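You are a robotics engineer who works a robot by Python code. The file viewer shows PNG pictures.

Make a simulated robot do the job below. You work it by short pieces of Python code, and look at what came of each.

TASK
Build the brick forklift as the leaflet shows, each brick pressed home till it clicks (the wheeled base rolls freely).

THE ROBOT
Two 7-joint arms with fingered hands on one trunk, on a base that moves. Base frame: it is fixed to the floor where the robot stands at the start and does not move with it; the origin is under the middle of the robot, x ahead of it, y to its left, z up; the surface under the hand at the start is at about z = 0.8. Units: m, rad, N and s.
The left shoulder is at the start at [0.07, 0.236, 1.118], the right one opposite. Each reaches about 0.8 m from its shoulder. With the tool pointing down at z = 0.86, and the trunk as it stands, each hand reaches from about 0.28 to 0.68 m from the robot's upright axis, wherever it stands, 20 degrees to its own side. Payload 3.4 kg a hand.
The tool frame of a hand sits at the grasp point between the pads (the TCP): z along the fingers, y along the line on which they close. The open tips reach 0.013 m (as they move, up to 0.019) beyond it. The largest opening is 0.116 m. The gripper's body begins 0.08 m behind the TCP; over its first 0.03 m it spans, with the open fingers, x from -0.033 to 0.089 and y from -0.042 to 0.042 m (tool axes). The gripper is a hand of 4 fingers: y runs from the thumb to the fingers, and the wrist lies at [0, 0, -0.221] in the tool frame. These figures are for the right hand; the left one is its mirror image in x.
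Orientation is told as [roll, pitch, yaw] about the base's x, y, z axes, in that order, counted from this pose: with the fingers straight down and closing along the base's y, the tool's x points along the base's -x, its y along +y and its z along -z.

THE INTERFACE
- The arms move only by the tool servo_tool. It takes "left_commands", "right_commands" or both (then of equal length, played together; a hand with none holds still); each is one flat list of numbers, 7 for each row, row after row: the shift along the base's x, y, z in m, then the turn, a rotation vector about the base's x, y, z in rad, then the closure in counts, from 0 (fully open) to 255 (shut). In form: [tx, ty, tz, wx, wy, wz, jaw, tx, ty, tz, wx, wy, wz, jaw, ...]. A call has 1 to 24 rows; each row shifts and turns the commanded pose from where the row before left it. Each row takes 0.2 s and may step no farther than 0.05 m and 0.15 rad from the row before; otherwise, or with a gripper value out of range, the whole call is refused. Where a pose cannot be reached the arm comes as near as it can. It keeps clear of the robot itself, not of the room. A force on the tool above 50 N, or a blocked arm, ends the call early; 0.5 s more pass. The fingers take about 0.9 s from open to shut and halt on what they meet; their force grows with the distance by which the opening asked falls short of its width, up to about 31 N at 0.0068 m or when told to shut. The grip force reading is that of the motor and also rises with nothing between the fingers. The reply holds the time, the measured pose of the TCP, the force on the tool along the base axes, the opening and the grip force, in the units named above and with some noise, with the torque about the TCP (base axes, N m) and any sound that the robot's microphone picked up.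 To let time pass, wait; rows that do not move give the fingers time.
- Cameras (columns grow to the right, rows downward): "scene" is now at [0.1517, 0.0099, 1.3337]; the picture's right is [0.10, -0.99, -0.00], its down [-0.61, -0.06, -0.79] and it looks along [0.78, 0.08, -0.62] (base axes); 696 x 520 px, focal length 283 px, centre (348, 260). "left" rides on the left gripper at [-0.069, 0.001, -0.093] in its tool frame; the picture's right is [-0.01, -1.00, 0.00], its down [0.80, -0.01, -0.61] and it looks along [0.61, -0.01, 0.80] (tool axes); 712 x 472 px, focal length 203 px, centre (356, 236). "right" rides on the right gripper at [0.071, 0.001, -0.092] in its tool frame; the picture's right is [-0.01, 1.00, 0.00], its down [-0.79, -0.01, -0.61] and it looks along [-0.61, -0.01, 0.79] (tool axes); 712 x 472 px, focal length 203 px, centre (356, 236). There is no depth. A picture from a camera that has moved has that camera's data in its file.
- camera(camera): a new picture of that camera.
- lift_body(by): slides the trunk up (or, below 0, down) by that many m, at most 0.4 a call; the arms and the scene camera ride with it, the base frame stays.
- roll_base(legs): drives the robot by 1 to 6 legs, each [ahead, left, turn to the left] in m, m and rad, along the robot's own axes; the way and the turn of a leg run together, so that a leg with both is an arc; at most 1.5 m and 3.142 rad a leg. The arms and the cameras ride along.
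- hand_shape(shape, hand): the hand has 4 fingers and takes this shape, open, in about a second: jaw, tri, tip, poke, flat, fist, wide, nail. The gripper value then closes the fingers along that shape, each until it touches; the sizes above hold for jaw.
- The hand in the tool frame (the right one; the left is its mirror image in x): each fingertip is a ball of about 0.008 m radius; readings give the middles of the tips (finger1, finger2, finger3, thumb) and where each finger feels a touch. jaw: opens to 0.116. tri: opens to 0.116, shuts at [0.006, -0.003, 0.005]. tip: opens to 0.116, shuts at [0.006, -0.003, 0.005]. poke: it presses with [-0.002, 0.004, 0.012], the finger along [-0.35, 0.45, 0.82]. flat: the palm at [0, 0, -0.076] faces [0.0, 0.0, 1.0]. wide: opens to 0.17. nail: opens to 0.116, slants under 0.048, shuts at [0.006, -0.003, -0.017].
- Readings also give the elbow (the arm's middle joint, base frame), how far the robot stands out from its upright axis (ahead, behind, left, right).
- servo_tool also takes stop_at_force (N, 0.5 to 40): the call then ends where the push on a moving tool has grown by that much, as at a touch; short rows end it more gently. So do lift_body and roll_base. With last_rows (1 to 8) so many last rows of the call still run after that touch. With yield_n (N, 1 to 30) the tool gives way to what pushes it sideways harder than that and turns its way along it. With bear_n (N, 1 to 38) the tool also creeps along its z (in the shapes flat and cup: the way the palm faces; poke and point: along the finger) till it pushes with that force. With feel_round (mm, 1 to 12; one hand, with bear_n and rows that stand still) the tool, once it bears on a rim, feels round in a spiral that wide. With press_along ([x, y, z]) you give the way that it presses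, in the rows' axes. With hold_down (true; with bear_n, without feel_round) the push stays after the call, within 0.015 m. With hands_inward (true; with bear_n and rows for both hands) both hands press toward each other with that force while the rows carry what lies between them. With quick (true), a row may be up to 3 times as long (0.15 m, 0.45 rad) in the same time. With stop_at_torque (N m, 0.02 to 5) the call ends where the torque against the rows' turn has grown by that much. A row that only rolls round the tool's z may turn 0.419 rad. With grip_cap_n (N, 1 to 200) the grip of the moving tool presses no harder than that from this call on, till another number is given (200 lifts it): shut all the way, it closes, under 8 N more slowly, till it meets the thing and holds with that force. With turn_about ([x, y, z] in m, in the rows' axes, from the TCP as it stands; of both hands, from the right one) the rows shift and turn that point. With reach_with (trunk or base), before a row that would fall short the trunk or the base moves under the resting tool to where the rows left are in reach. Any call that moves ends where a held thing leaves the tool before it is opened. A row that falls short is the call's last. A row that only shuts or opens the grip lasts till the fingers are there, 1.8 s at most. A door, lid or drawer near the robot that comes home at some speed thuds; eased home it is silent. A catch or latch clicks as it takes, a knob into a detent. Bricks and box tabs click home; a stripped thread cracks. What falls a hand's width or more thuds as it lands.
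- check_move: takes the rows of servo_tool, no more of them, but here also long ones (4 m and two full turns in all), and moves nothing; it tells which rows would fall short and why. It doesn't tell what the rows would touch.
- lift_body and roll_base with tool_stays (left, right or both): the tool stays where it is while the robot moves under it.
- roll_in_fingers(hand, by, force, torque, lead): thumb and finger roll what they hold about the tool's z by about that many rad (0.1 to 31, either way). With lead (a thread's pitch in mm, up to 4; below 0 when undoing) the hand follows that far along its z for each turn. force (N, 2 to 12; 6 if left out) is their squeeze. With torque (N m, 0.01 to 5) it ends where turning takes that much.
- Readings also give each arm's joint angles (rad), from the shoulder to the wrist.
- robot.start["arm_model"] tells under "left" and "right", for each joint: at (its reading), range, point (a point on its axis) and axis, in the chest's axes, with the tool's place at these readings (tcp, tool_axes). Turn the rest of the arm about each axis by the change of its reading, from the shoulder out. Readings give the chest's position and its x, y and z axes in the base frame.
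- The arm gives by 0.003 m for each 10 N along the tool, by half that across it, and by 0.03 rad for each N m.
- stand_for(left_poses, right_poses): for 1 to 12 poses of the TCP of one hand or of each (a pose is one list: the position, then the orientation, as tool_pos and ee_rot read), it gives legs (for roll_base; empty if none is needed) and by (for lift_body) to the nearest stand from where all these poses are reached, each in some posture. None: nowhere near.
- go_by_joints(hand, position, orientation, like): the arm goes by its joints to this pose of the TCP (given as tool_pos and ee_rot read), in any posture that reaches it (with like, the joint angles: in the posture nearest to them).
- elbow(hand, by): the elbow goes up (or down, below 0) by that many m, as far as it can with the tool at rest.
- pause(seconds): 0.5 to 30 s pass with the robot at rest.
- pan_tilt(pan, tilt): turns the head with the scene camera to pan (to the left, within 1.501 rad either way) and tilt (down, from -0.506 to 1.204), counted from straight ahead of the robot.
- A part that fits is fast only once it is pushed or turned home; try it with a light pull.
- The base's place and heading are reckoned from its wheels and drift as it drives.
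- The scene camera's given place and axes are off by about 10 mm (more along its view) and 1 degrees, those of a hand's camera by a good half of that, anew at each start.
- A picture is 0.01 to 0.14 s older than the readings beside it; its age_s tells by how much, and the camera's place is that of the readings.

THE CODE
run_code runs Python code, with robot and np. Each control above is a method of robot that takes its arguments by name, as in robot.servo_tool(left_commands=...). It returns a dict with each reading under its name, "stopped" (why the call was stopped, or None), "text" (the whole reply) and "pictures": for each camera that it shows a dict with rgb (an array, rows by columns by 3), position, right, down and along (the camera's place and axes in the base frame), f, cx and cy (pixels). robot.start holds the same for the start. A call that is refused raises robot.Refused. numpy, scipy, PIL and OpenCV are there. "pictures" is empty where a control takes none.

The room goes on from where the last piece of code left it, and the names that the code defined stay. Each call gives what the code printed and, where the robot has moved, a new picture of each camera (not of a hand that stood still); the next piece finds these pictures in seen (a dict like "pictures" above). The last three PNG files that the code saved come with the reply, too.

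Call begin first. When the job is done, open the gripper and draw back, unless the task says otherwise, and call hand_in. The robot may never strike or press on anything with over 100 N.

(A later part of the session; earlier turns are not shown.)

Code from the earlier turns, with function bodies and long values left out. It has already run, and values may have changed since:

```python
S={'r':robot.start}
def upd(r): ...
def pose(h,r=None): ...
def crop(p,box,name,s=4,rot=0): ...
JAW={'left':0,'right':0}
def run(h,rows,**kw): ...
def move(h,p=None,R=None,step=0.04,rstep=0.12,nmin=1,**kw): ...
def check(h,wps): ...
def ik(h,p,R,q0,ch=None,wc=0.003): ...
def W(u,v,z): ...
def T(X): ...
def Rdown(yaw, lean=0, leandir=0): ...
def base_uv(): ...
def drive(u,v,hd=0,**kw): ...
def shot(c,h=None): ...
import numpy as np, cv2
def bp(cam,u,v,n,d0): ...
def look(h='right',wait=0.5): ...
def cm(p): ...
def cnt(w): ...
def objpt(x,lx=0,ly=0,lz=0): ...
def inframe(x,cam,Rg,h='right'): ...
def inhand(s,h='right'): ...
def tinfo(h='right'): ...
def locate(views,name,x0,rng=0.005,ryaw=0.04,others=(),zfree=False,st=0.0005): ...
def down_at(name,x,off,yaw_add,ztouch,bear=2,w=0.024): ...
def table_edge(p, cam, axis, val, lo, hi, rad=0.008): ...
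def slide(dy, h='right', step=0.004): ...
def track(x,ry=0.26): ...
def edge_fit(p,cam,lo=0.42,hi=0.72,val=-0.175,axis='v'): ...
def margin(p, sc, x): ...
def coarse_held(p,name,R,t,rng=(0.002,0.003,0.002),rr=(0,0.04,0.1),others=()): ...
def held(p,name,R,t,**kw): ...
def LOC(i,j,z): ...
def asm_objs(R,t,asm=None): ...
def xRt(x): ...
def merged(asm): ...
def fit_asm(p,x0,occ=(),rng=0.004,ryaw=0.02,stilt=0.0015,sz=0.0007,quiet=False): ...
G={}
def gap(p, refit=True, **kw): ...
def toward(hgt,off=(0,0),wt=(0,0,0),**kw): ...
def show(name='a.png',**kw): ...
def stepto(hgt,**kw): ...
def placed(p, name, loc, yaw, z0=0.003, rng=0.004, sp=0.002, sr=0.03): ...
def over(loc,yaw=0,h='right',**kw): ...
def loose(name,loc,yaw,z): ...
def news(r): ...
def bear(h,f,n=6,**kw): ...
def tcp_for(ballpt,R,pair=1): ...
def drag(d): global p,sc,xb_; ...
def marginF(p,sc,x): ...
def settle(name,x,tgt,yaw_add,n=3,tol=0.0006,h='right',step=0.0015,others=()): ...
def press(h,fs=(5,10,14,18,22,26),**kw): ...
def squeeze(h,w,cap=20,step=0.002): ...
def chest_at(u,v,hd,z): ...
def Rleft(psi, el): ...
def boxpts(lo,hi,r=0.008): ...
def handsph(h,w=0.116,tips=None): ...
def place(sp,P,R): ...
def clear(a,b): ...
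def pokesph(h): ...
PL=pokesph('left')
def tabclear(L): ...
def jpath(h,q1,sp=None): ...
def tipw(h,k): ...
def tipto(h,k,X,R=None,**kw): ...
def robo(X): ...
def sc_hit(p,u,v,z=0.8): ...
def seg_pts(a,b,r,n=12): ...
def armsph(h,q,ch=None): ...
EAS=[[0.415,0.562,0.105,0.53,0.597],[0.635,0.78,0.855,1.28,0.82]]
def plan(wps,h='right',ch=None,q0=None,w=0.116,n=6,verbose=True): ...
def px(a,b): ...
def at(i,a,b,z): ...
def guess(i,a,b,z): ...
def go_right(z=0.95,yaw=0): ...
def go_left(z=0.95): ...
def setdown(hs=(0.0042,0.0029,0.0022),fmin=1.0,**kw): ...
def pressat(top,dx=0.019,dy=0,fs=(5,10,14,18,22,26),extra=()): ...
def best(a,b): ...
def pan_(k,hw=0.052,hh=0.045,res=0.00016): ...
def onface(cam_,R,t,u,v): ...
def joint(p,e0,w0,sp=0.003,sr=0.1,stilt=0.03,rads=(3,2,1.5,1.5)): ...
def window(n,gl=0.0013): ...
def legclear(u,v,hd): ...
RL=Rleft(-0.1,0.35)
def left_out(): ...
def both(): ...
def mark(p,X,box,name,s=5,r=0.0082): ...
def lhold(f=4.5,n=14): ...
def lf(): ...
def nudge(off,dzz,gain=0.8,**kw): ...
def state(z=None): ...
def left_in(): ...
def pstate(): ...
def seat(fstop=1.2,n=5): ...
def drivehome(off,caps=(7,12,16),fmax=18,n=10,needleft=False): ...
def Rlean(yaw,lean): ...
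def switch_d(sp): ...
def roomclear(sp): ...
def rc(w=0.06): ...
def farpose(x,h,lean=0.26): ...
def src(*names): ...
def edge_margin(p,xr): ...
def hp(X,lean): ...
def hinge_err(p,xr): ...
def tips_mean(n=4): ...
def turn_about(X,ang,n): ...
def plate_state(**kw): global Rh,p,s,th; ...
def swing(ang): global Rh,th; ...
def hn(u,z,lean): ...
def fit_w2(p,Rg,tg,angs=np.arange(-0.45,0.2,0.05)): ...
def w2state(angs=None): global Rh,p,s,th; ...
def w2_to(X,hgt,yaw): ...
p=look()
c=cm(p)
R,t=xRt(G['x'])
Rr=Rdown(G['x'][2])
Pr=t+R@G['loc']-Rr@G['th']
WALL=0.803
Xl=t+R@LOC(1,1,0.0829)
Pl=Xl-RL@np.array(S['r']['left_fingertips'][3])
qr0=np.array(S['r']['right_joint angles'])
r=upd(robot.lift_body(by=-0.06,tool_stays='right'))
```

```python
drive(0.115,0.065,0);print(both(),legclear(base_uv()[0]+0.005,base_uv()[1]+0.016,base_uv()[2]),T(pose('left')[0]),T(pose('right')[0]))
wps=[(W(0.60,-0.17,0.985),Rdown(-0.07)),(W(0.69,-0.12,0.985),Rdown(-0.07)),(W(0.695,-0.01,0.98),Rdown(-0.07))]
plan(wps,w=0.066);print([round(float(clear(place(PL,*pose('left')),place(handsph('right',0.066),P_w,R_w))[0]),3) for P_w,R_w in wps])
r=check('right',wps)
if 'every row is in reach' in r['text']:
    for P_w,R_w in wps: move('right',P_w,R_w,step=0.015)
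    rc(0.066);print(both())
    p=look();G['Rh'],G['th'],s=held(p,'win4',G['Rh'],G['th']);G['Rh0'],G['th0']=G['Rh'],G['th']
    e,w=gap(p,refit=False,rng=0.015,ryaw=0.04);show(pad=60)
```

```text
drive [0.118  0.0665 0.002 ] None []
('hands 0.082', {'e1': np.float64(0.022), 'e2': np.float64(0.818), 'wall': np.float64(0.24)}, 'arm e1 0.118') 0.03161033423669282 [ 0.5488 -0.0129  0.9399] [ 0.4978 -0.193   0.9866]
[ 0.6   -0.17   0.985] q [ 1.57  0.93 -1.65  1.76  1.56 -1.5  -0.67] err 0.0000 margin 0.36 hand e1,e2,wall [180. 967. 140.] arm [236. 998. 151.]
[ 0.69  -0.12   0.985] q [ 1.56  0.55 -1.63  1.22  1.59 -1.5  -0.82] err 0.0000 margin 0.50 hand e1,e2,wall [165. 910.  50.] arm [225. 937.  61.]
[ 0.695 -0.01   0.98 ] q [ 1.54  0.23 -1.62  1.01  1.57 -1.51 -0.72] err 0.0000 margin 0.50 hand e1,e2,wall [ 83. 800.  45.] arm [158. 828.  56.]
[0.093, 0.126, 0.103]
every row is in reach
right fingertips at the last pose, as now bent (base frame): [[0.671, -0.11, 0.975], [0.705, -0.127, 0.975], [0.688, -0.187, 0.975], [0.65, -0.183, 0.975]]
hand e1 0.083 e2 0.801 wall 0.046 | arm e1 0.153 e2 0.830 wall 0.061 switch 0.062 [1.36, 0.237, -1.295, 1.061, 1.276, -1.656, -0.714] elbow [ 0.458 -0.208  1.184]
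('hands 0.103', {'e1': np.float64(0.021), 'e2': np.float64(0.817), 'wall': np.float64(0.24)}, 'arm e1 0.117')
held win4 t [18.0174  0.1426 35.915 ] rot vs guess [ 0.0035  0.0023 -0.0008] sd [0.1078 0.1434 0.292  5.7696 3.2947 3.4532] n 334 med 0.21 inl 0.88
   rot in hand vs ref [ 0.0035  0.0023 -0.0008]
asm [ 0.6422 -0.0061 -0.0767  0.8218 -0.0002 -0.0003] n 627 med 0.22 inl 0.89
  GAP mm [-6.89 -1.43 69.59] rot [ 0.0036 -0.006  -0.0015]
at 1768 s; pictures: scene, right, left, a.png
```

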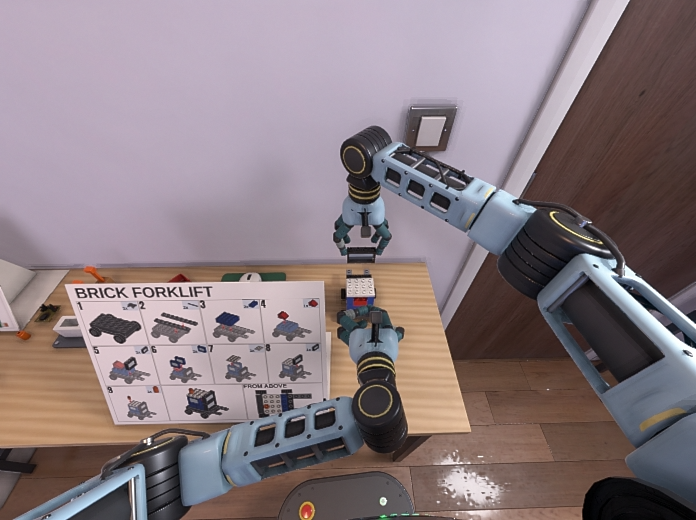

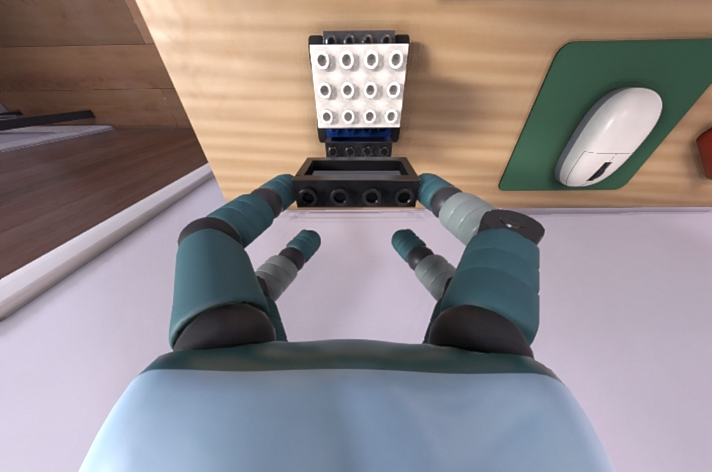

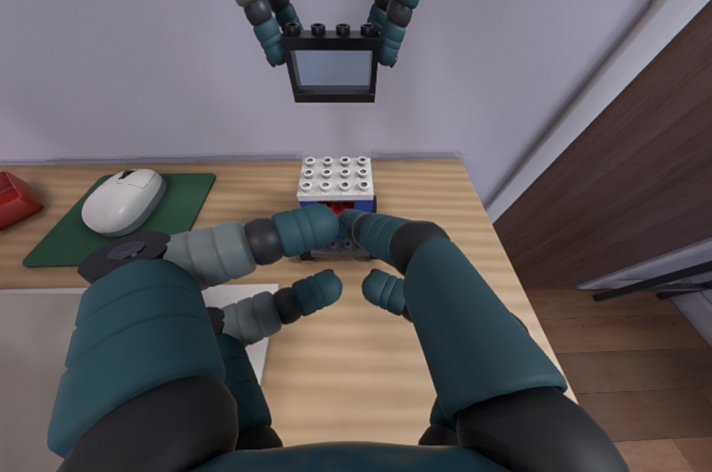

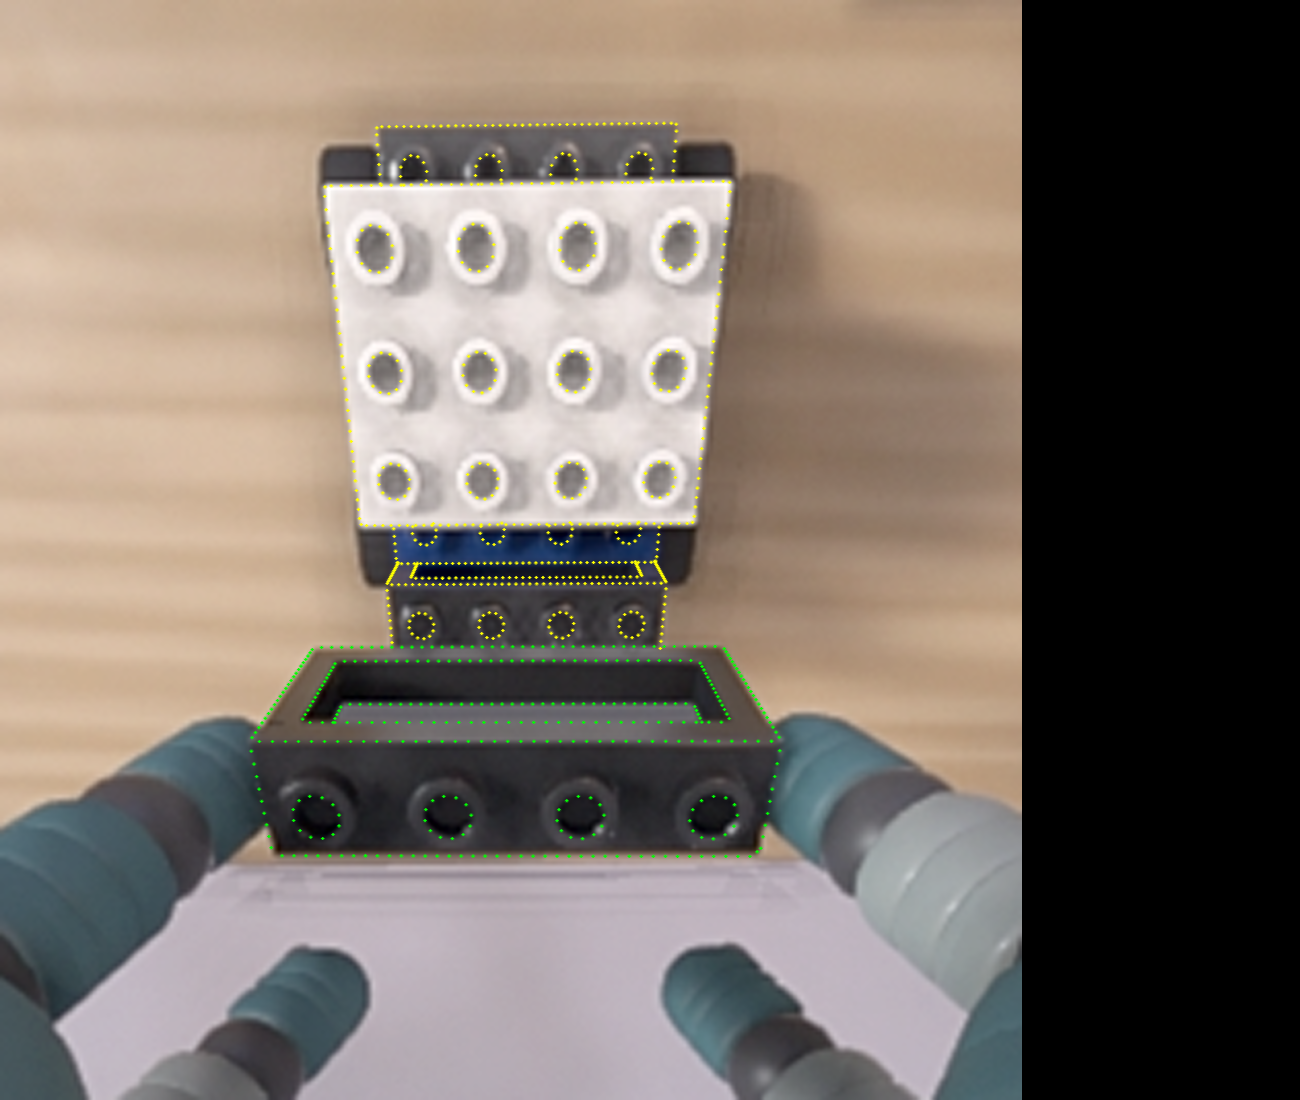

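```python
toward(0.025,step=0.006,stop_at_force=3);e,w=gap(look(),rng=0.004,ryaw=0.0)
Rm,tm=xRt(G['x']);tipL=tm+Rm@LOC(1,1,0.0829)
tipto('left',3,tipL+[0,0,0.025],RL,step=0.01,stop_at_force=3);print(both())
tipto('left',3,tipL+[0,0,0.008],RL,step=0.003,stop_at_force=2);print(both(),np.round(1000*Rm.T@(tipw('left',3)-tipL),1),lf())
p=look();e,w=gap(p,rng=0.003,ryaw=0.0)
mark(p,[tipw('left',3)],(270,0,450,140),'a.png',s=6)
pl=shot('left');crop(pl,(250,130,470,290),'b.png',s=5)
```

```text
held win4 t [17.9274  0.1328 35.9299] rot vs guess [ 0.0001 -0.0025 -0.0009] sd [0.1105 0.1283 0.2735 4.8841 3.4015 3.237 ] n 339 med 0.21 inl 0.88
asm [ 0.6426 -0.0061 -0.0779  0.8221 -0.0002  0.0003] n 562 med 0.25 inl 0.87
  GAP mm [ 0.09 -1.21 24.52] rot [-0.0037 -0.0021 -0.0001]
('hands 0.043', {'e1': np.float64(0.021), 'e2': np.float64(0.807), 'wall': np.float64(0.178)}, 'arm e1 0.071')
('hands 0.045', {'e1': np.float64(0.021), 'e2': np.float64(0.805), 'wall': np.float64(0.175)}, 'arm e1 0.062') [ 0.4 -0.4  6.1] [ 0.4 -0.9  0.3]
held win4 t [17.919   0.1319 35.939 ] rot vs guess [ 0.0006 -0.0026 -0.0006] sd [0.1099 0.1284 0.2728 4.8877 3.3734 3.228 ] n 338 med 0.21 inl 0.89
asm [ 0.6427 -0.0061 -0.0776  0.8221 -0.0002  0.0001] n 513 med 0.24 inl 0.87
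  GAP mm [ 0.14 -1.24 24.5 ] rot [-0.0042 -0.002  -0.0007]
at 1776 s; pictures: scene, right, left, a.png, b.png
```

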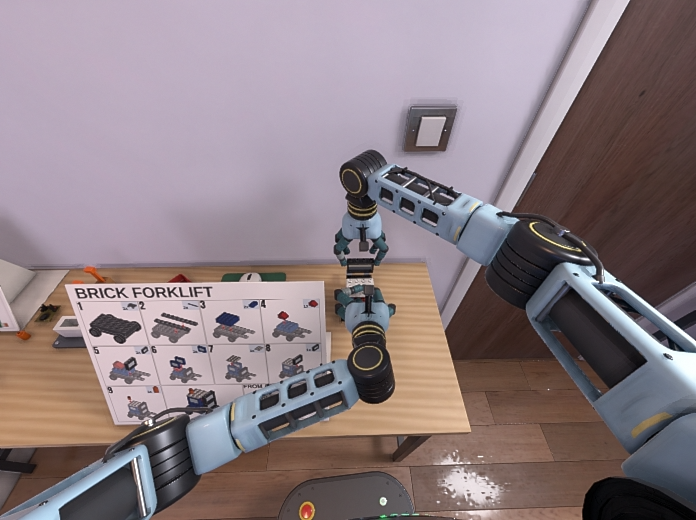

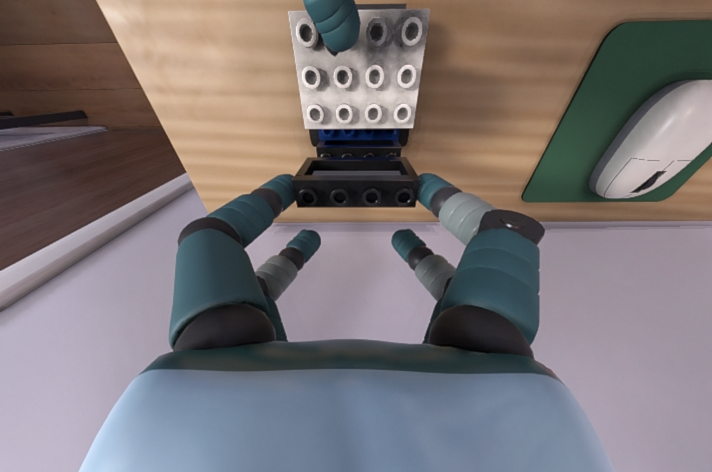

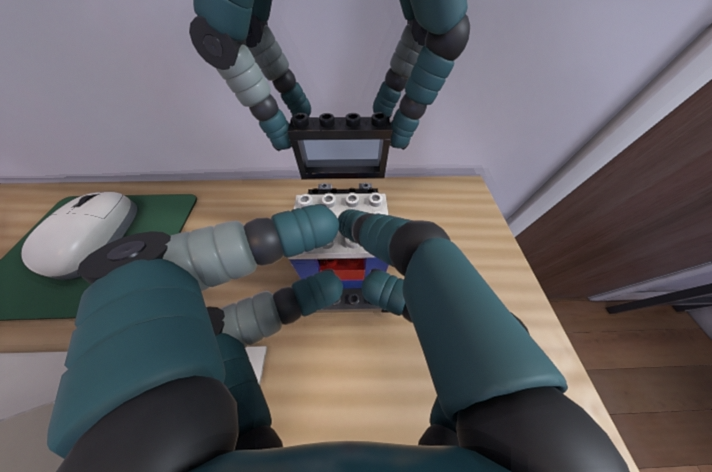

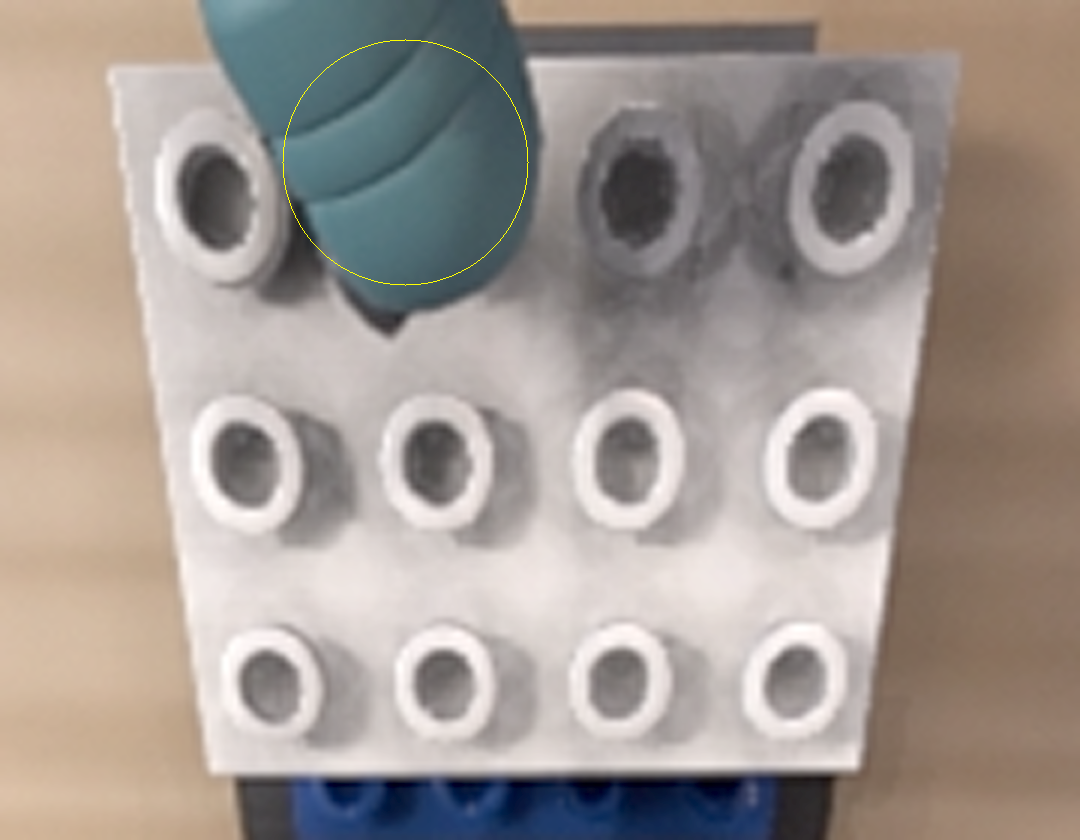

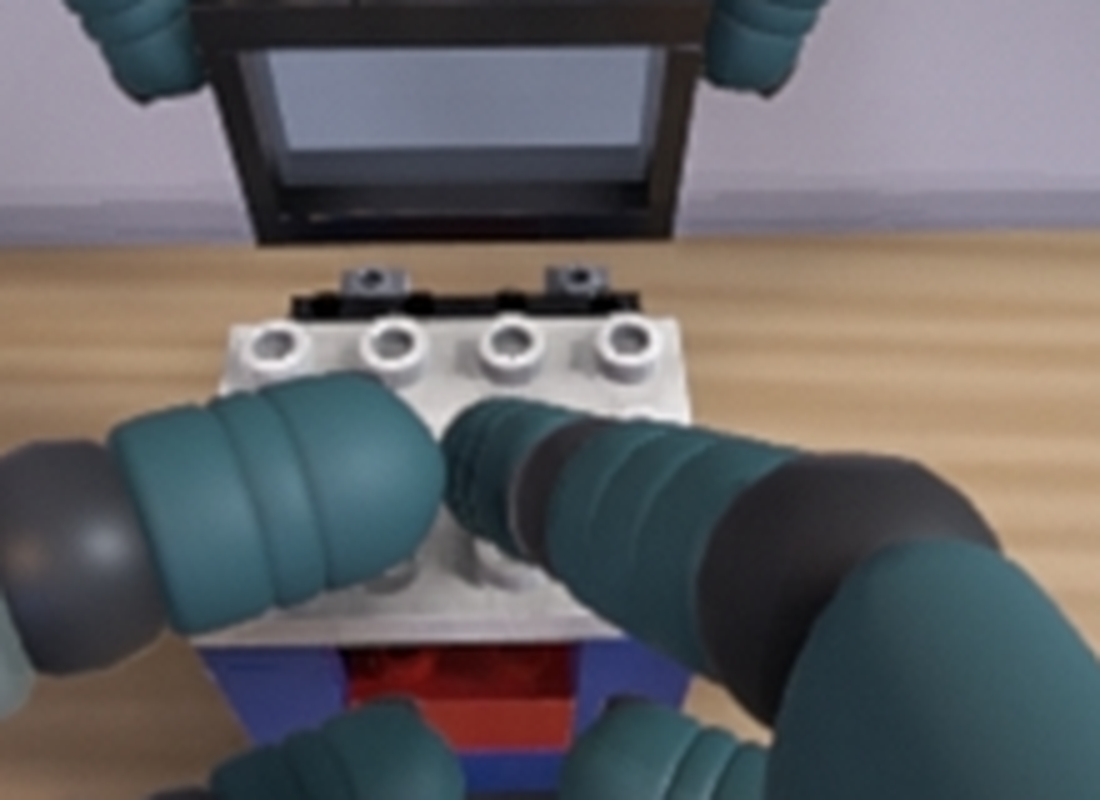

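```python
run('left',[list(Rm@np.array([-0.0003,-0.0001,-0.001]))+[0,0,0,0]]*3+[[0]*7]*2,stop_at_force=2)
lhold(4.5)
p=look();e,w=gap(p,rng=0.003,ryaw=0.0);print(lf());mark(p,[tipw('left',3)],(270,0,450,140),'a.png',s=5)
```

```text
0 [-0.4  0.2  3.3] [ 0.5  0.  -0.4] None
1 [-0.6  0.2  2.3] [-0.  -0.3 -0.5] None
2 [-1.9  1.1  0.9] [ 0.3 -0.   0.8] [None, None, None, [0.0062, -0.0019, 0.0134]]
3 [-0.2  1.2  1.7] [-0.1 -0.   4.6] [None, None, None, [0.0058, -0.0012, 0.0133]]
held win4 t [17.9171  0.137  35.9505] rot vs guess [ 0.0005 -0.0025 -0.0004] sd [0.1102 0.1285 0.2717 4.8716 3.3379 3.2107] n 338 med 0.20 inl 0.90
asm [ 0.6428 -0.0062 -0.0781  0.8222 -0.0001 -0.    ] n 522 med 0.24 inl 0.77
  GAP mm [-0.15 -1.28 24.48] rot [-0.0041 -0.002  -0.0005]
[ 0.3 -0.5  3.2]
at 1783 s; pictures: scene, left, a.png
```

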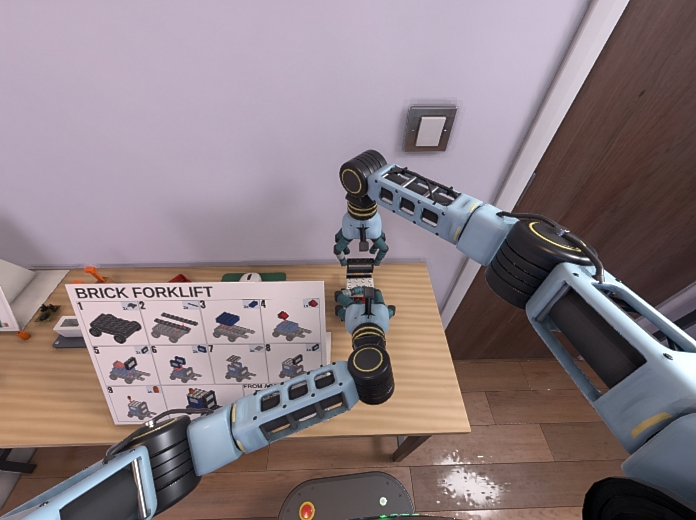

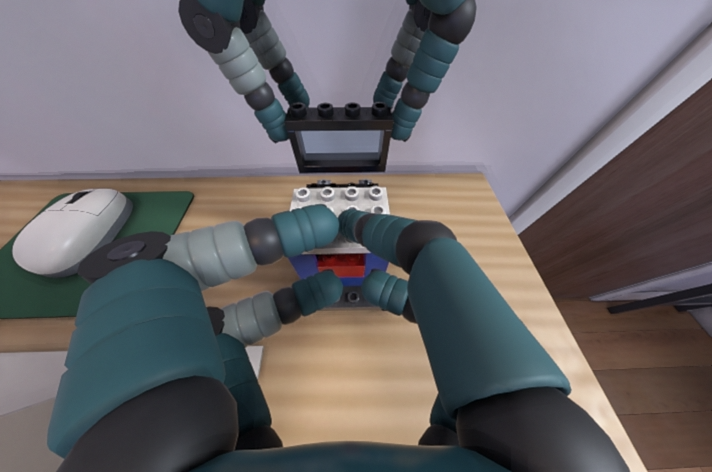

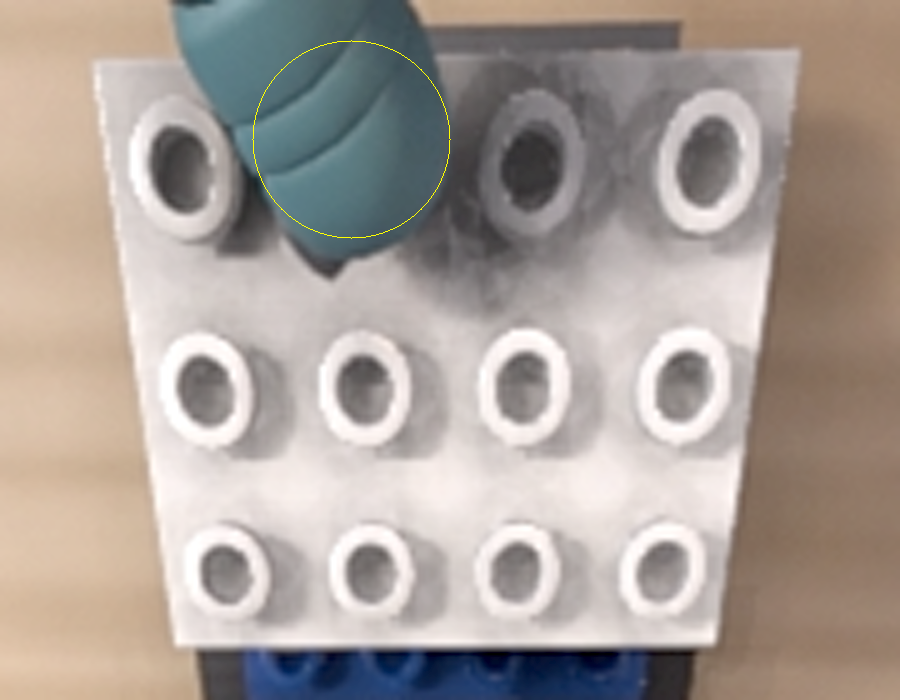

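```python
run('left',[[0,0,0.001,0,0,0,0]]*3+[[0]*7]);run('left',[list(Rm@np.array([-0.00125,0,0]))+[0,0,0,0]]*2+[[0]*7])
lhold(5.0)
def ltouch():
    P,R=pose('left');tc=S['r'].get('left_touch');return None if not tc else [np.round(1000*Rm.T@(P+R@np.array(t_)-tipL),1) for t_ in tc if t_]
print(ltouch())
upd(robot.pause(seconds=1.5));p=look();e,w=gap(p,rng=0.003,ryaw=0.0);print(lf(),ltouch())
```

```text
0 [-2.6  2.5  2.6] [-0.   0.1 -0.3] None
1 [-3.1  1.9  0.7] [-0.2  0.3  1.3] [None, None, None, [0.0066, -0.002, 0.0134]]
2 [-3.5  2.5  2.7] [ 0.4 -1.6  3.1] [None, None, None, [0.0068, 0.0001, 0.0114]]
3 [-2.2  2.9  1.9] [ 0.  -0.   5.1] [None, None, None, [0.0056, -0.001, 0.0125]]
[array([ 1.4, -0. , -6.5])]
held win4 t [17.9263  0.1418 35.9289] rot vs guess [ 0.0001 -0.0026 -0.0006] sd [0.1104 0.1288 0.2732 4.8676 3.3767 3.2262] n 339 med 0.21 inl 0.89
asm [ 0.6422 -0.0061 -0.08    0.8222 -0.0001 -0.0002] n 532 med 0.23 inl 0.89
  GAP mm [ 0.29 -0.93 24.71] rot [-0.0041 -0.0021  0.0017]
[0.1 0.8 5.9] [array([ 1. , -0.8, -7.1])]
at 1792 s; pictures: scene
```

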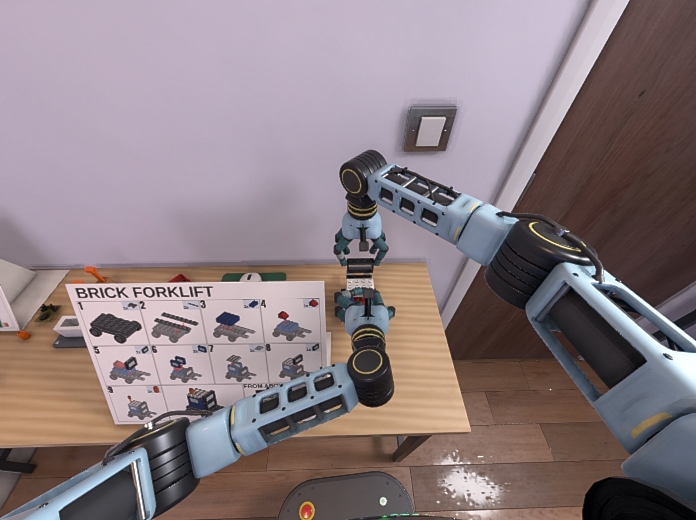

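```python
for hh,st in ((0.013,0.003),(0.008,0.0015),(0.0062,0.001)):
    G['Rh0'],G['th0']=G['Rh'],G['th'];toward(hh,step=st,rstep=0.04,stop_at_force=3);e,w=gap(look(),rng=0.003,ryaw=0.0);print(S['r']['right_mean force'],lf())
show(pad=40);rc(0.066);print(both())
```

```text
held win4 t [17.9066  0.1304 35.8479] rot vs guess [-0.0005 -0.0029 -0.0014] sd [0.1115 0.1303 0.2769 4.9006 3.5547 3.2356] n 337 med 0.22 inl 0.90
asm [ 0.6423 -0.0062 -0.0771  0.8216 -0.0002 -0.0005] n 504 med 0.27 inl 0.78
  GAP mm [-0.55  0.83 13.53] rot [-0.0034  0.0033  0.0002]
[-0.38, -0.54, -0.38] [-0.1  0.7  5.8]
held win4 t [17.8724  0.1462 35.8175] rot vs guess [-0.0001 -0.0017  0.0007] sd [0.1118 0.1301 0.2767 4.8304 3.5087 3.185 ] n 340 med 0.24 inl 0.91
asm [ 0.6417 -0.0054 -0.0785  0.8216  0.      0.0006] n 490 med 0.24 inl 0.86
  GAP mm [0.12 0.02 7.16] rot [-0.0027 -0.0068  0.0014]
[-0.21, 0.11, 0.15] [-0.2  0.1  4.9]
held win4 t [17.8867  0.1575 35.8107] rot vs guess [-0.0006  0.      0.0002] sd [0.1122 0.1317 0.2831 4.876  3.4869 3.2153] n 340 med 0.23 inl 0.89
asm [ 0.6422 -0.0059 -0.0772  0.822  -0.0001 -0.    ] n 497 med 0.25 inl 0.85
  GAP mm [ 0.31 -0.98  6.93] rot [0.0049 0.0046 0.0007]
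[-0.25, -0.13, -0.27] [ 0.3 -0.8  3.8]
hand e1 0.083 e2 0.800 wall 0.036 | arm e1 0.125 e2 0.821 wall 0.050 switch 0.052 [1.286, 0.171, -1.346, 0.901, 1.25, -1.534, -0.792] elbow [ 0.453 -0.187  1.164]
('hands 0.050', {'e1': np.float64(0.019), 'e2': np.float64(0.804), 'wall': np.float64(0.179)}, 'arm e1 0.062')
at 1798 s; pictures: scene, right, a.png
```

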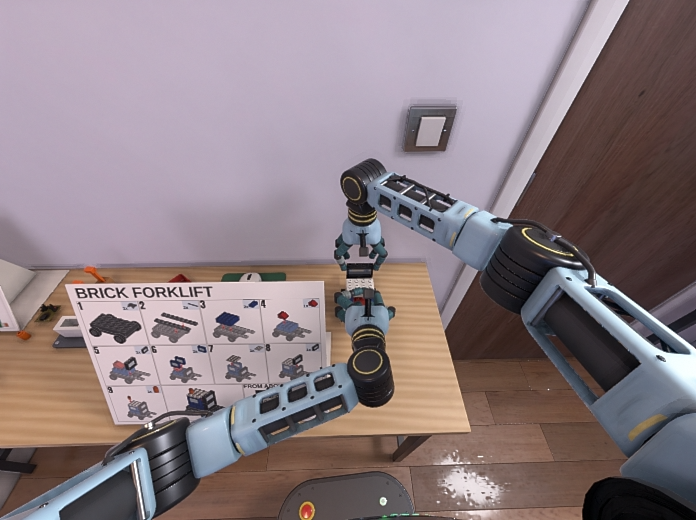

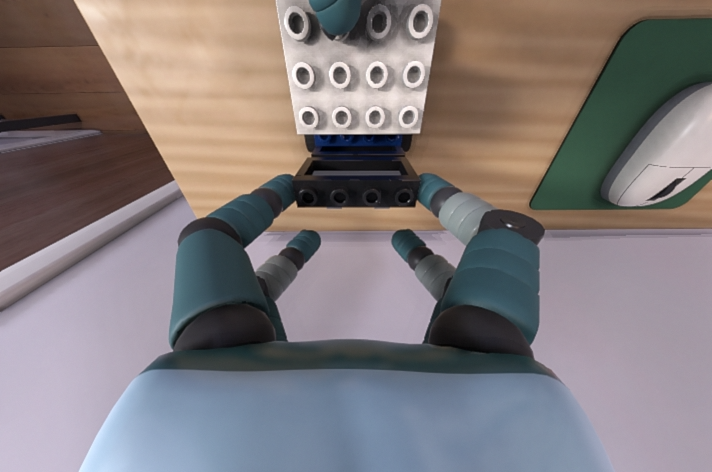

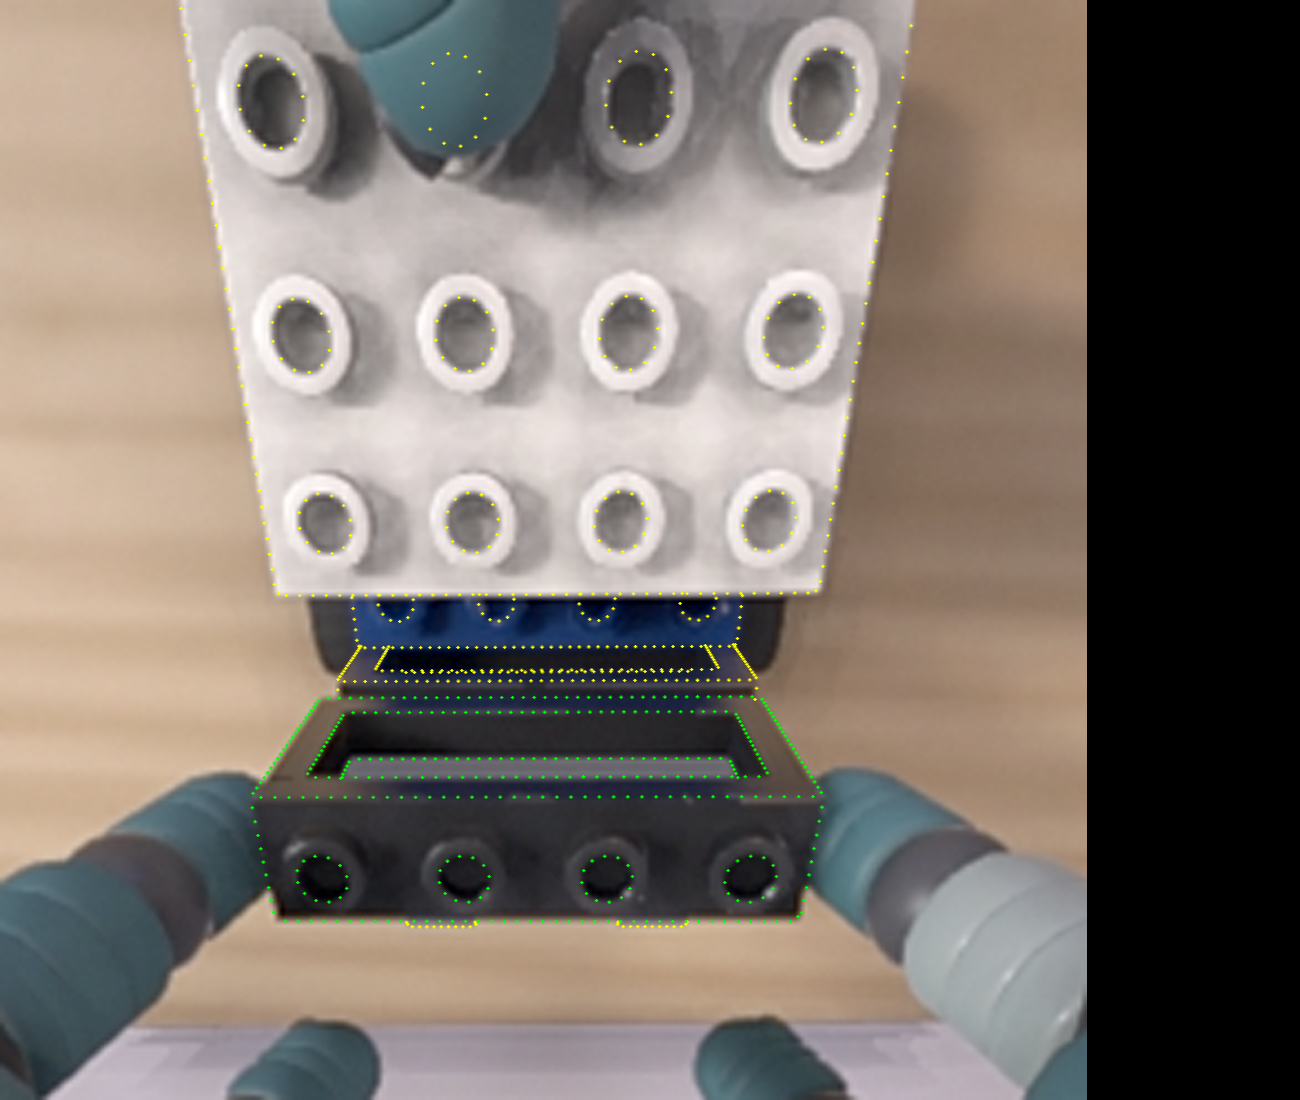

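```python
if lf()[2]<4.5: lhold(5.0,n=3)
off,e,w=seat(n=6)
print(off,e,w,lf())
```

```text
0 [-4.3  2.7  1. ] [-0.1 -0.8  6.6] [None, None, None, [0.0055, -0.0017, 0.0114]]
held win4 t [17.8758  0.1603 35.8253] rot vs guess [-0.     -0.0001 -0.0001] sd [0.1132 0.1327 0.2836 4.8696 3.5094 3.2174] n 340 med 0.24 inl 0.89
asm [ 0.6422 -0.0059 -0.0777  0.8219 -0.0001 -0.0001] n 489 med 0.24 inl 0.85
  GAP mm [ 0.25 -0.73  6.99] rot [0.0047 0.0044 0.0015]
     pinch over seat [ 0.39 -0.87 37.8 ] F [ 0.3  0.  -0.2] L [-0.1 -0.7  6.6] gf 3.1
held win4 t [17.8518  0.1536 35.7767] rot vs guess [-0.0001 -0.001  -0.001 ] sd [0.1187 0.1314 0.281  4.9076 3.8051 3.3266] n 332 med 0.24 inl 0.87
asm [ 0.6417 -0.0054 -0.0765  0.8212 -0.0002 -0.    ] n 491 med 0.25 inl 0.86
  GAP mm [-0.03  0.05  5.43] rot [0.004  0.0021 0.0011]
     pinch over seat [ 0.03 -0.07 36.24] F [ 0.2 -0.   0.2] L [-0.3 -0.7  6.8] gf 2.9
held win4 t [17.8699  0.1425 35.81  ] rot vs guess [ 0.0002 -0.0004 -0.0008] sd [0.1186 0.1333 0.283  4.8948 3.7372 3.2945] n 336 med 0.26 inl 0.83
asm [ 0.6424 -0.0051 -0.0789  0.8213 -0.0001 -0.0004] n 504 med 0.24 inl 0.86
  GAP mm [ 0.24 -0.04  4.73] rot [0.0051 0.0024 0.0013]
     pinch over seat [ 0.32 -0.19 35.54] F [-0.1  0.1  0.1] L [-0.3 -0.9  6.7] gf 2.7
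held win4 t [17.1295  0.1947 35.9448] rot vs guess [-0.0014 -0.023   0.001 ] sd [0.1189 0.1381 0.2865 4.9055 3.5317 3.094 ] n 338 med 0.26 inl 0.80
asm [ 0.6422 -0.0053 -0.0783  0.8215 -0.0002  0.0004] n 511 med 0.25 inl 0.89
  GAP mm [0.5  0.06 3.28] rot [ 0.0061 -0.0201 -0.0012]
     pinch over seat [-0.12 -0.13 34.08] F [-0.   0.1 -0.1] L [ 0.  -0.6  7.1] gf 2.8
held win4 t [17.4585  0.1167 35.6928] rot vs guess [ 0.0015 -0.0121 -0.0004] sd [0.1116 0.1304 0.2751 4.7864 3.648  3.1379] n 337 med 0.23 inl 0.82
asm [ 0.6418 -0.0053 -0.0797  0.8215 -0.      0.    ] n 510 med 0.22 inl 0.87
  GAP mm [0.53 0.05 3.28] rot [ 0.003  -0.0085  0.0016]
     pinch over seat [ 0.27 -0.05 34.09] F [-0.1  0.1  0.6] L [ 0.  -0.1  6.3] gf 2.6
held win4 t [17.3853  0.1372 35.5644] rot vs guess [ 0.0005 -0.0096 -0.0015] sd [0.1161 0.129  0.2821 4.7403 3.6871 3.143 ] n 335 med 0.24 inl 0.81
asm [ 0.6407 -0.005  -0.0769  0.8212 -0.0001  0.0002] n 514 med 0.24 inl 0.88
  GAP mm [ 0.61 -0.04  2.22] rot [ 0.0049 -0.0041  0.0014]
     pinch over seat [ 0.48 -0.19 33.03] F [-0.   0.1  2.8] L [-0.1 -0.6  6.9] gf 3.2
[ 0.0005 -0.0002  0.033 ] [ 0.0006 -0.      0.0022] [ 0.0049 -0.0041  0.0014] [-0.1 -0.6  6.9]
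at 1807 s; pictures: scene, right
```

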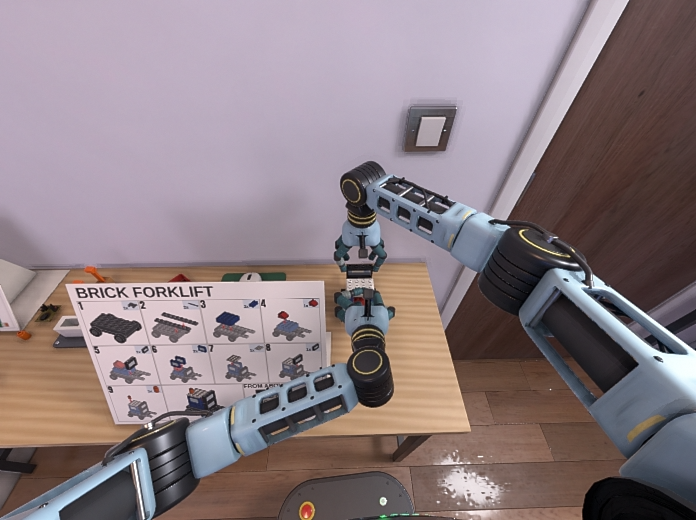

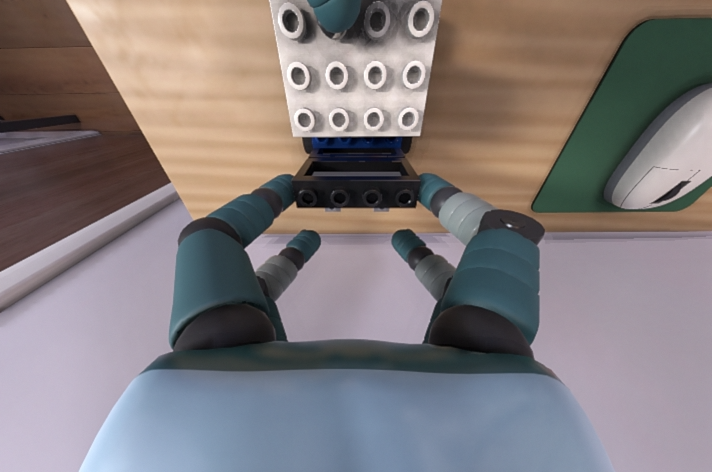

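```python
ok=drivehome(off,needleft=True);print(ok,lf())
```

```text
held win4 t [17.3427  0.497  34.7731] rot vs guess [ 0.0062 -0.0127 -0.0016] sd [0.1137 0.1326 0.2918 4.8867 3.6916 3.1059] n 328 med 0.24 inl 0.90
asm [ 0.6425 -0.006  -0.0777  0.8215  0.      0.0001] n 512 med 0.22 inl 0.86
  GAP mm [0.46 0.17 2.56] rot [-0.001  -0.0088  0.0031]
     pinch over seat [ 0.19  0.2  33.37] F [-0.2 -0.9  1.3] L [0.4 0.8 6.5] gf 16.2
held win4 t [17.0564  0.5278 34.5828] rot vs guess [ 0.0066 -0.0239  0.0006] sd [0.116  0.1356 0.2936 4.9286 3.7194 3.0617] n 322 med 0.23 inl 0.80
asm [ 0.6423 -0.0061 -0.0758  0.8215 -0.0002  0.0006] n 511 med 0.26 inl 0.87
  GAP mm [0.5  0.16 2.67] rot [-0.0015 -0.0199 -0.001 ]
     pinch over seat [-0.11  0.2  33.48] F [ 0.1 -0.6  2.8] L [0.1 0.3 6.8] gf 16.2
held win4 t [17.0406  0.5231 34.6087] rot vs guess [ 0.0068 -0.0234 -0.0001] sd [0.1171 0.1366 0.2888 4.9415 3.7465 3.0981] n 321 med 0.24 inl 0.77
asm [ 0.6424 -0.0061 -0.0758  0.8215 -0.0001  0.0005] n 512 med 0.27 inl 0.86
  GAP mm [0.43 0.17 2.59] rot [-0.0017 -0.0193 -0.0002]
     pinch over seat [-0.16  0.23 33.4 ] F [-0.1 -1.1  2.9] L [-0.2  0.6  7.5] gf 16.1
held win4 t [17.4509  0.4915 34.5883] rot vs guess [ 0.0073 -0.0093 -0.0016] sd [0.1127 0.13   0.286  4.8008 3.6595 3.0999] n 325 med 0.24 inl 0.90
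asm [ 0.6425 -0.006  -0.0761  0.8215  0.      0.0003] n 513 med 0.22 inl 0.88
  GAP mm [0.47 0.15 2.32] rot [-0.0022 -0.0041  0.0018]
     pinch over seat [ 0.34  0.21 33.13] F [-0.1 -1.   5. ] L [0.1 0.4 7.6] gf 16.2
held win4 t [17.5294  0.4524 34.3106] rot vs guess [ 0.0099 -0.0071 -0.0049] sd [0.1094 0.1286 0.284  4.6778 3.3563 2.9907] n 331 med 0.24 inl 0.89
asm [ 0.642  -0.0063 -0.0747  0.8202 -0.0001 -0.0001] n 516 med 0.22 inl 0.89
  GAP mm [0.3  0.03 1.95] rot [-0.0039 -0.0004  0.0048]
     pinch over seat [ 0.29  0.15 32.76] F [-0.2 -1.   7.1] L [-0.2 -0.2  6.8] gf 16.0
held win4 t [17.0421  0.5714 34.3041] rot vs guess [ 0.0073 -0.0206 -0.0056] sd [0.1169 0.1382 0.3051 5.0794 3.705  3.157 ] n 325 med 0.28 inl 0.87
asm [ 0.6404 -0.0051 -0.0779  0.8219 -0.0001  0.0007] n 508 med 0.25 inl 0.88
  GAP mm [0.18 0.06 1.91] rot [-0.0006 -0.0137  0.0057]
     pinch over seat [-0.24  0.08 32.72] F [0.8 0.3 9.5] L [-0.6 -0.1  7. ] gf 15.8
held win4 t [17.1957  0.3953 34.1312] rot vs guess [ 0.0084 -0.016  -0.0027] sd [0.1131 0.1314 0.2954 4.7237 3.4879 3.074 ] n 323 med 0.23 inl 0.87
asm [ 0.6404 -0.0051 -0.0774  0.8219  0.      0.0005] n 505 med 0.22 inl 0.87
  GAP mm [0.33 0.   1.83] rot [-0.0026 -0.0085  0.0027]
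     pinch over seat [ 0.07  0.08 32.63] F [ 0.3 -0.8  9.6] L [-0.4  0.7  6.9] gf 16.3
held win4 t [17.0034  0.3293 34.3083] rot vs guess [ 0.0082 -0.0215 -0.0061] sd [0.119  0.1391 0.3133 5.1114 3.8156 3.1665] n 319 med 0.28 inl 0.87
asm [ 0.6402 -0.0051 -0.0769  0.8219 -0.0001  0.0006] n 509 med 0.29 inl 0.88
  GAP mm [ 0.23 -0.02  1.45] rot [-0.0025 -0.0138  0.0058]
     pinch over seat [-0.19  0.06 32.26] F [-0.5 -0.9  9.7] L [ 0.2 -0.7  5.2] gf 15.0
held win4 t [17.1054  0.2798 34.2481] rot vs guess [ 0.0091 -0.0177 -0.0036] sd [0.1185 0.1365 0.3086 4.8548 3.6783 3.1825] n 322 med 0.27 inl 0.89
asm [ 0.6413 -0.0056 -0.076   0.8216 -0.0001  0.0003] n 510 med 0.27 inl 0.86
  GAP mm [0.3  0.03 0.64] rot [-0.0035 -0.0111  0.003 ]
     pinch over seat [-0.05  0.13 31.45] F [-0.  -1.2  9.8] L [-0.1  0.1  7.1] gf 16.6
held win4 t [17.1649  0.5498 33.975 ] rot vs guess [ 0.0013 -0.0117  0.0016] sd [0.121  0.1325 0.3036 4.9724 3.8619 3.2324] n 301 med 0.26 inl 0.89
asm [ 0.6403 -0.0057 -0.0749  0.8214 -0.0002  0.0002] n 486 med 0.25 inl 0.87
  GAP mm [ 0.3   0.05 -0.91] rot [ 0.0032 -0.0037 -0.0028]
     pinch over seat [ 0.19 -0.05 29.9 ] F [-0.4 -0.7  9.8] L [-0.2 -0.4  5.4] gf 15.9
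held win4 t [17.3956  0.5148 33.7376] rot vs guess [ 0.0015 -0.0083  0.0001] sd [0.1189 0.1308 0.29   4.7198 3.8211 3.0939] n 289 med 0.17 inl 0.88
asm [ 0.6404 -0.0057 -0.0751  0.8215 -0.      0.0003] n 498 med 0.24 inl 0.82
  GAP mm [ 0.32  0.06 -0.96] rot [ 0.0024  0.0004 -0.001 ]
     pinch over seat [ 0.33 -0.02 29.85] F [ 0.2 -0.7 11.7] L [-0.6  0.2  6.6] gf 16.1
False [-0.6  0.2  6.6]
at 1829 s; pictures: scene, right
```

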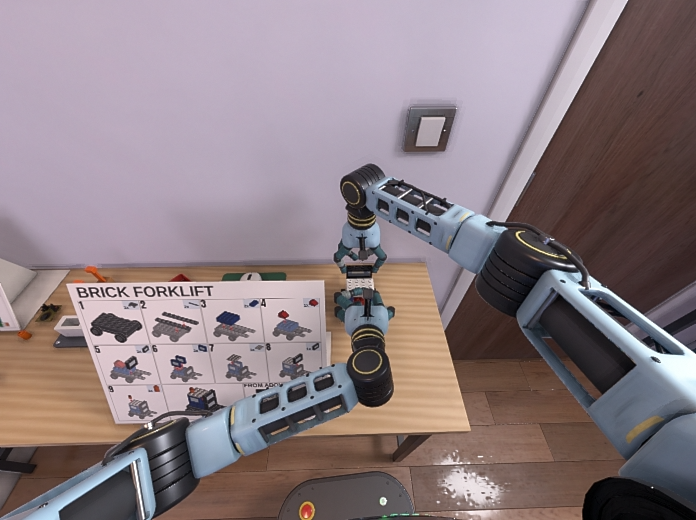

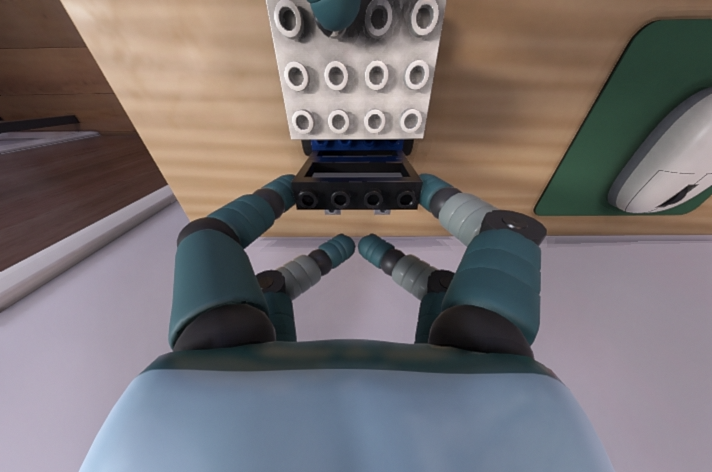

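```python
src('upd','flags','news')
for k in range(6):
    r=nudge(np.zeros(3),-0.0008)
    print(k,np.round(T(r['right_wrist_force']),1),lf(),r.get('heard'))
    if r.get('heard'): break
    r=upd(robot.pause(seconds=0.5));print('  ',r['right_mean force'],r.get('heard'))
    if r.get('heard') or r['right_mean force'][2]>17.5: break
off,e,w=pstate()
```

```text
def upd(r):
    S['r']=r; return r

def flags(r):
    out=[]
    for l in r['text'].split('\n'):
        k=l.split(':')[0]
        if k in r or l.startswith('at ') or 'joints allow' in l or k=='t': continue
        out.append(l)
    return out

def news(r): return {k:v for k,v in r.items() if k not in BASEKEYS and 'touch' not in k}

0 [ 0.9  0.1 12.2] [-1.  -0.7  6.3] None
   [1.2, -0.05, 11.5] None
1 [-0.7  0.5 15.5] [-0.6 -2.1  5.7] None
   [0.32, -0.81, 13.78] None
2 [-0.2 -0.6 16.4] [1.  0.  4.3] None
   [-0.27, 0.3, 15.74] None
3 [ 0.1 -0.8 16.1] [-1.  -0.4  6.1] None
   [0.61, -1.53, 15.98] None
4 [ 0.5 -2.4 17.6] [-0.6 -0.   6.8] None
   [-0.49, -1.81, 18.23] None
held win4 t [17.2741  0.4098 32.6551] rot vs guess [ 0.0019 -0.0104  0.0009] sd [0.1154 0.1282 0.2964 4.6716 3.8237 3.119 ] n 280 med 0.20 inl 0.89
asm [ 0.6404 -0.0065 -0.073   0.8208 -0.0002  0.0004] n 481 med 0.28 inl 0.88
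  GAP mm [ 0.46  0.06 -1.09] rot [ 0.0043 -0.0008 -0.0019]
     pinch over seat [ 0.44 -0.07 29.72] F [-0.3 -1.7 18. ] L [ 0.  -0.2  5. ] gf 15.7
at 1839 s; pictures: scene
```

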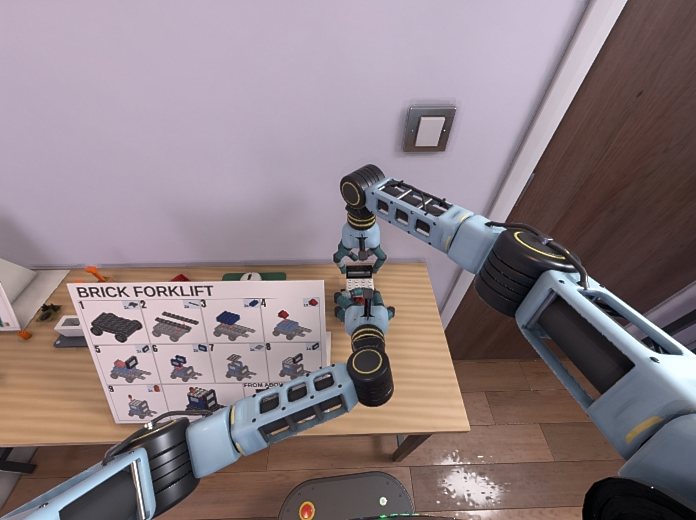

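```python
HEARD=[]
def upd(r):
    if r.get('heard'): HEARD.append((r.get('t'),r['heard']));print('   >>> heard',r['heard'],'at',r.get('t'))
    S['r']=r; return r
for k in range(14):
    r=run('right',[[0,0,0.0005,0,0,0,JAW['right']]]*2+[[0,0,0,0,0,0,JAW['right']]]*3);F=r['right_mean force'][2];print(round(F,1),lf(),end=' | ')
    if F<-0.9: break
print();off,e,w=pstate()
r=run('right',[[0,0,0.0005,0,0,0,JAW['right']]]*2+[[0,0,0,0,0,0,JAW['right']]]*3)
p=look();y=joint(p,G['e'],G['w'],sp=0.003,sr=0.03);print(S['r']['right_mean force'],lf())
```

```text
16.5 [-0.7  0.8  6.6] | 14.1 [-1.1  0.4  6. ] | 12.0 [-0.3  0.6  6.1] | 9.9 [-0.6  0.2  5.6] | 7.9 [-0.6  0.5  6.4] | 7.9 [-0.7  0.4  6.2] | 5.4 [0.3 0.3 6.6] | 3.6 [-0.3  0.7  6.6] | 1.4 [-0.7  0.5  6.6] | -0.6 [-0.2 -0.1  7.1] | -1.8 [0.5 0.9 7.1] | 
held win4 t [17.4387  0.5944 33.6337] rot vs guess [ 0.0011 -0.0088  0.0003] sd [0.1182 0.1311 0.2943 5.061  3.8179 3.2395] n 290 med 0.19 inl 0.88
asm [ 0.6422 -0.0059 -0.0747  0.8218 -0.0003 -0.0016] n 496 med 0.40 inl 0.69
  GAP mm [ 0.47  0.05 -0.13] rot [ 0.003  -0.0015 -0.0031]
     pinch over seat [ 0.42 -0.04 30.68] F [-0.3 -0.6 -1.2] L [0.1 1.1 7.7] gf 15.9
asm [ 0.6424 -0.0059 -0.0735  0.8212 -0.0057  0.0071] PART mm [0.86 0.12 1.29] rot [ 0.0063 -0.0411 -0.0034] sd [0.14 0.17 0.36 6.91 4.66 3.8 ] n 683 med 0.25 inl 0.75
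[0.35, -0.51, -1.74] [-0.2  0.8  7.8]
at 1854 s; pictures: scene, right
```

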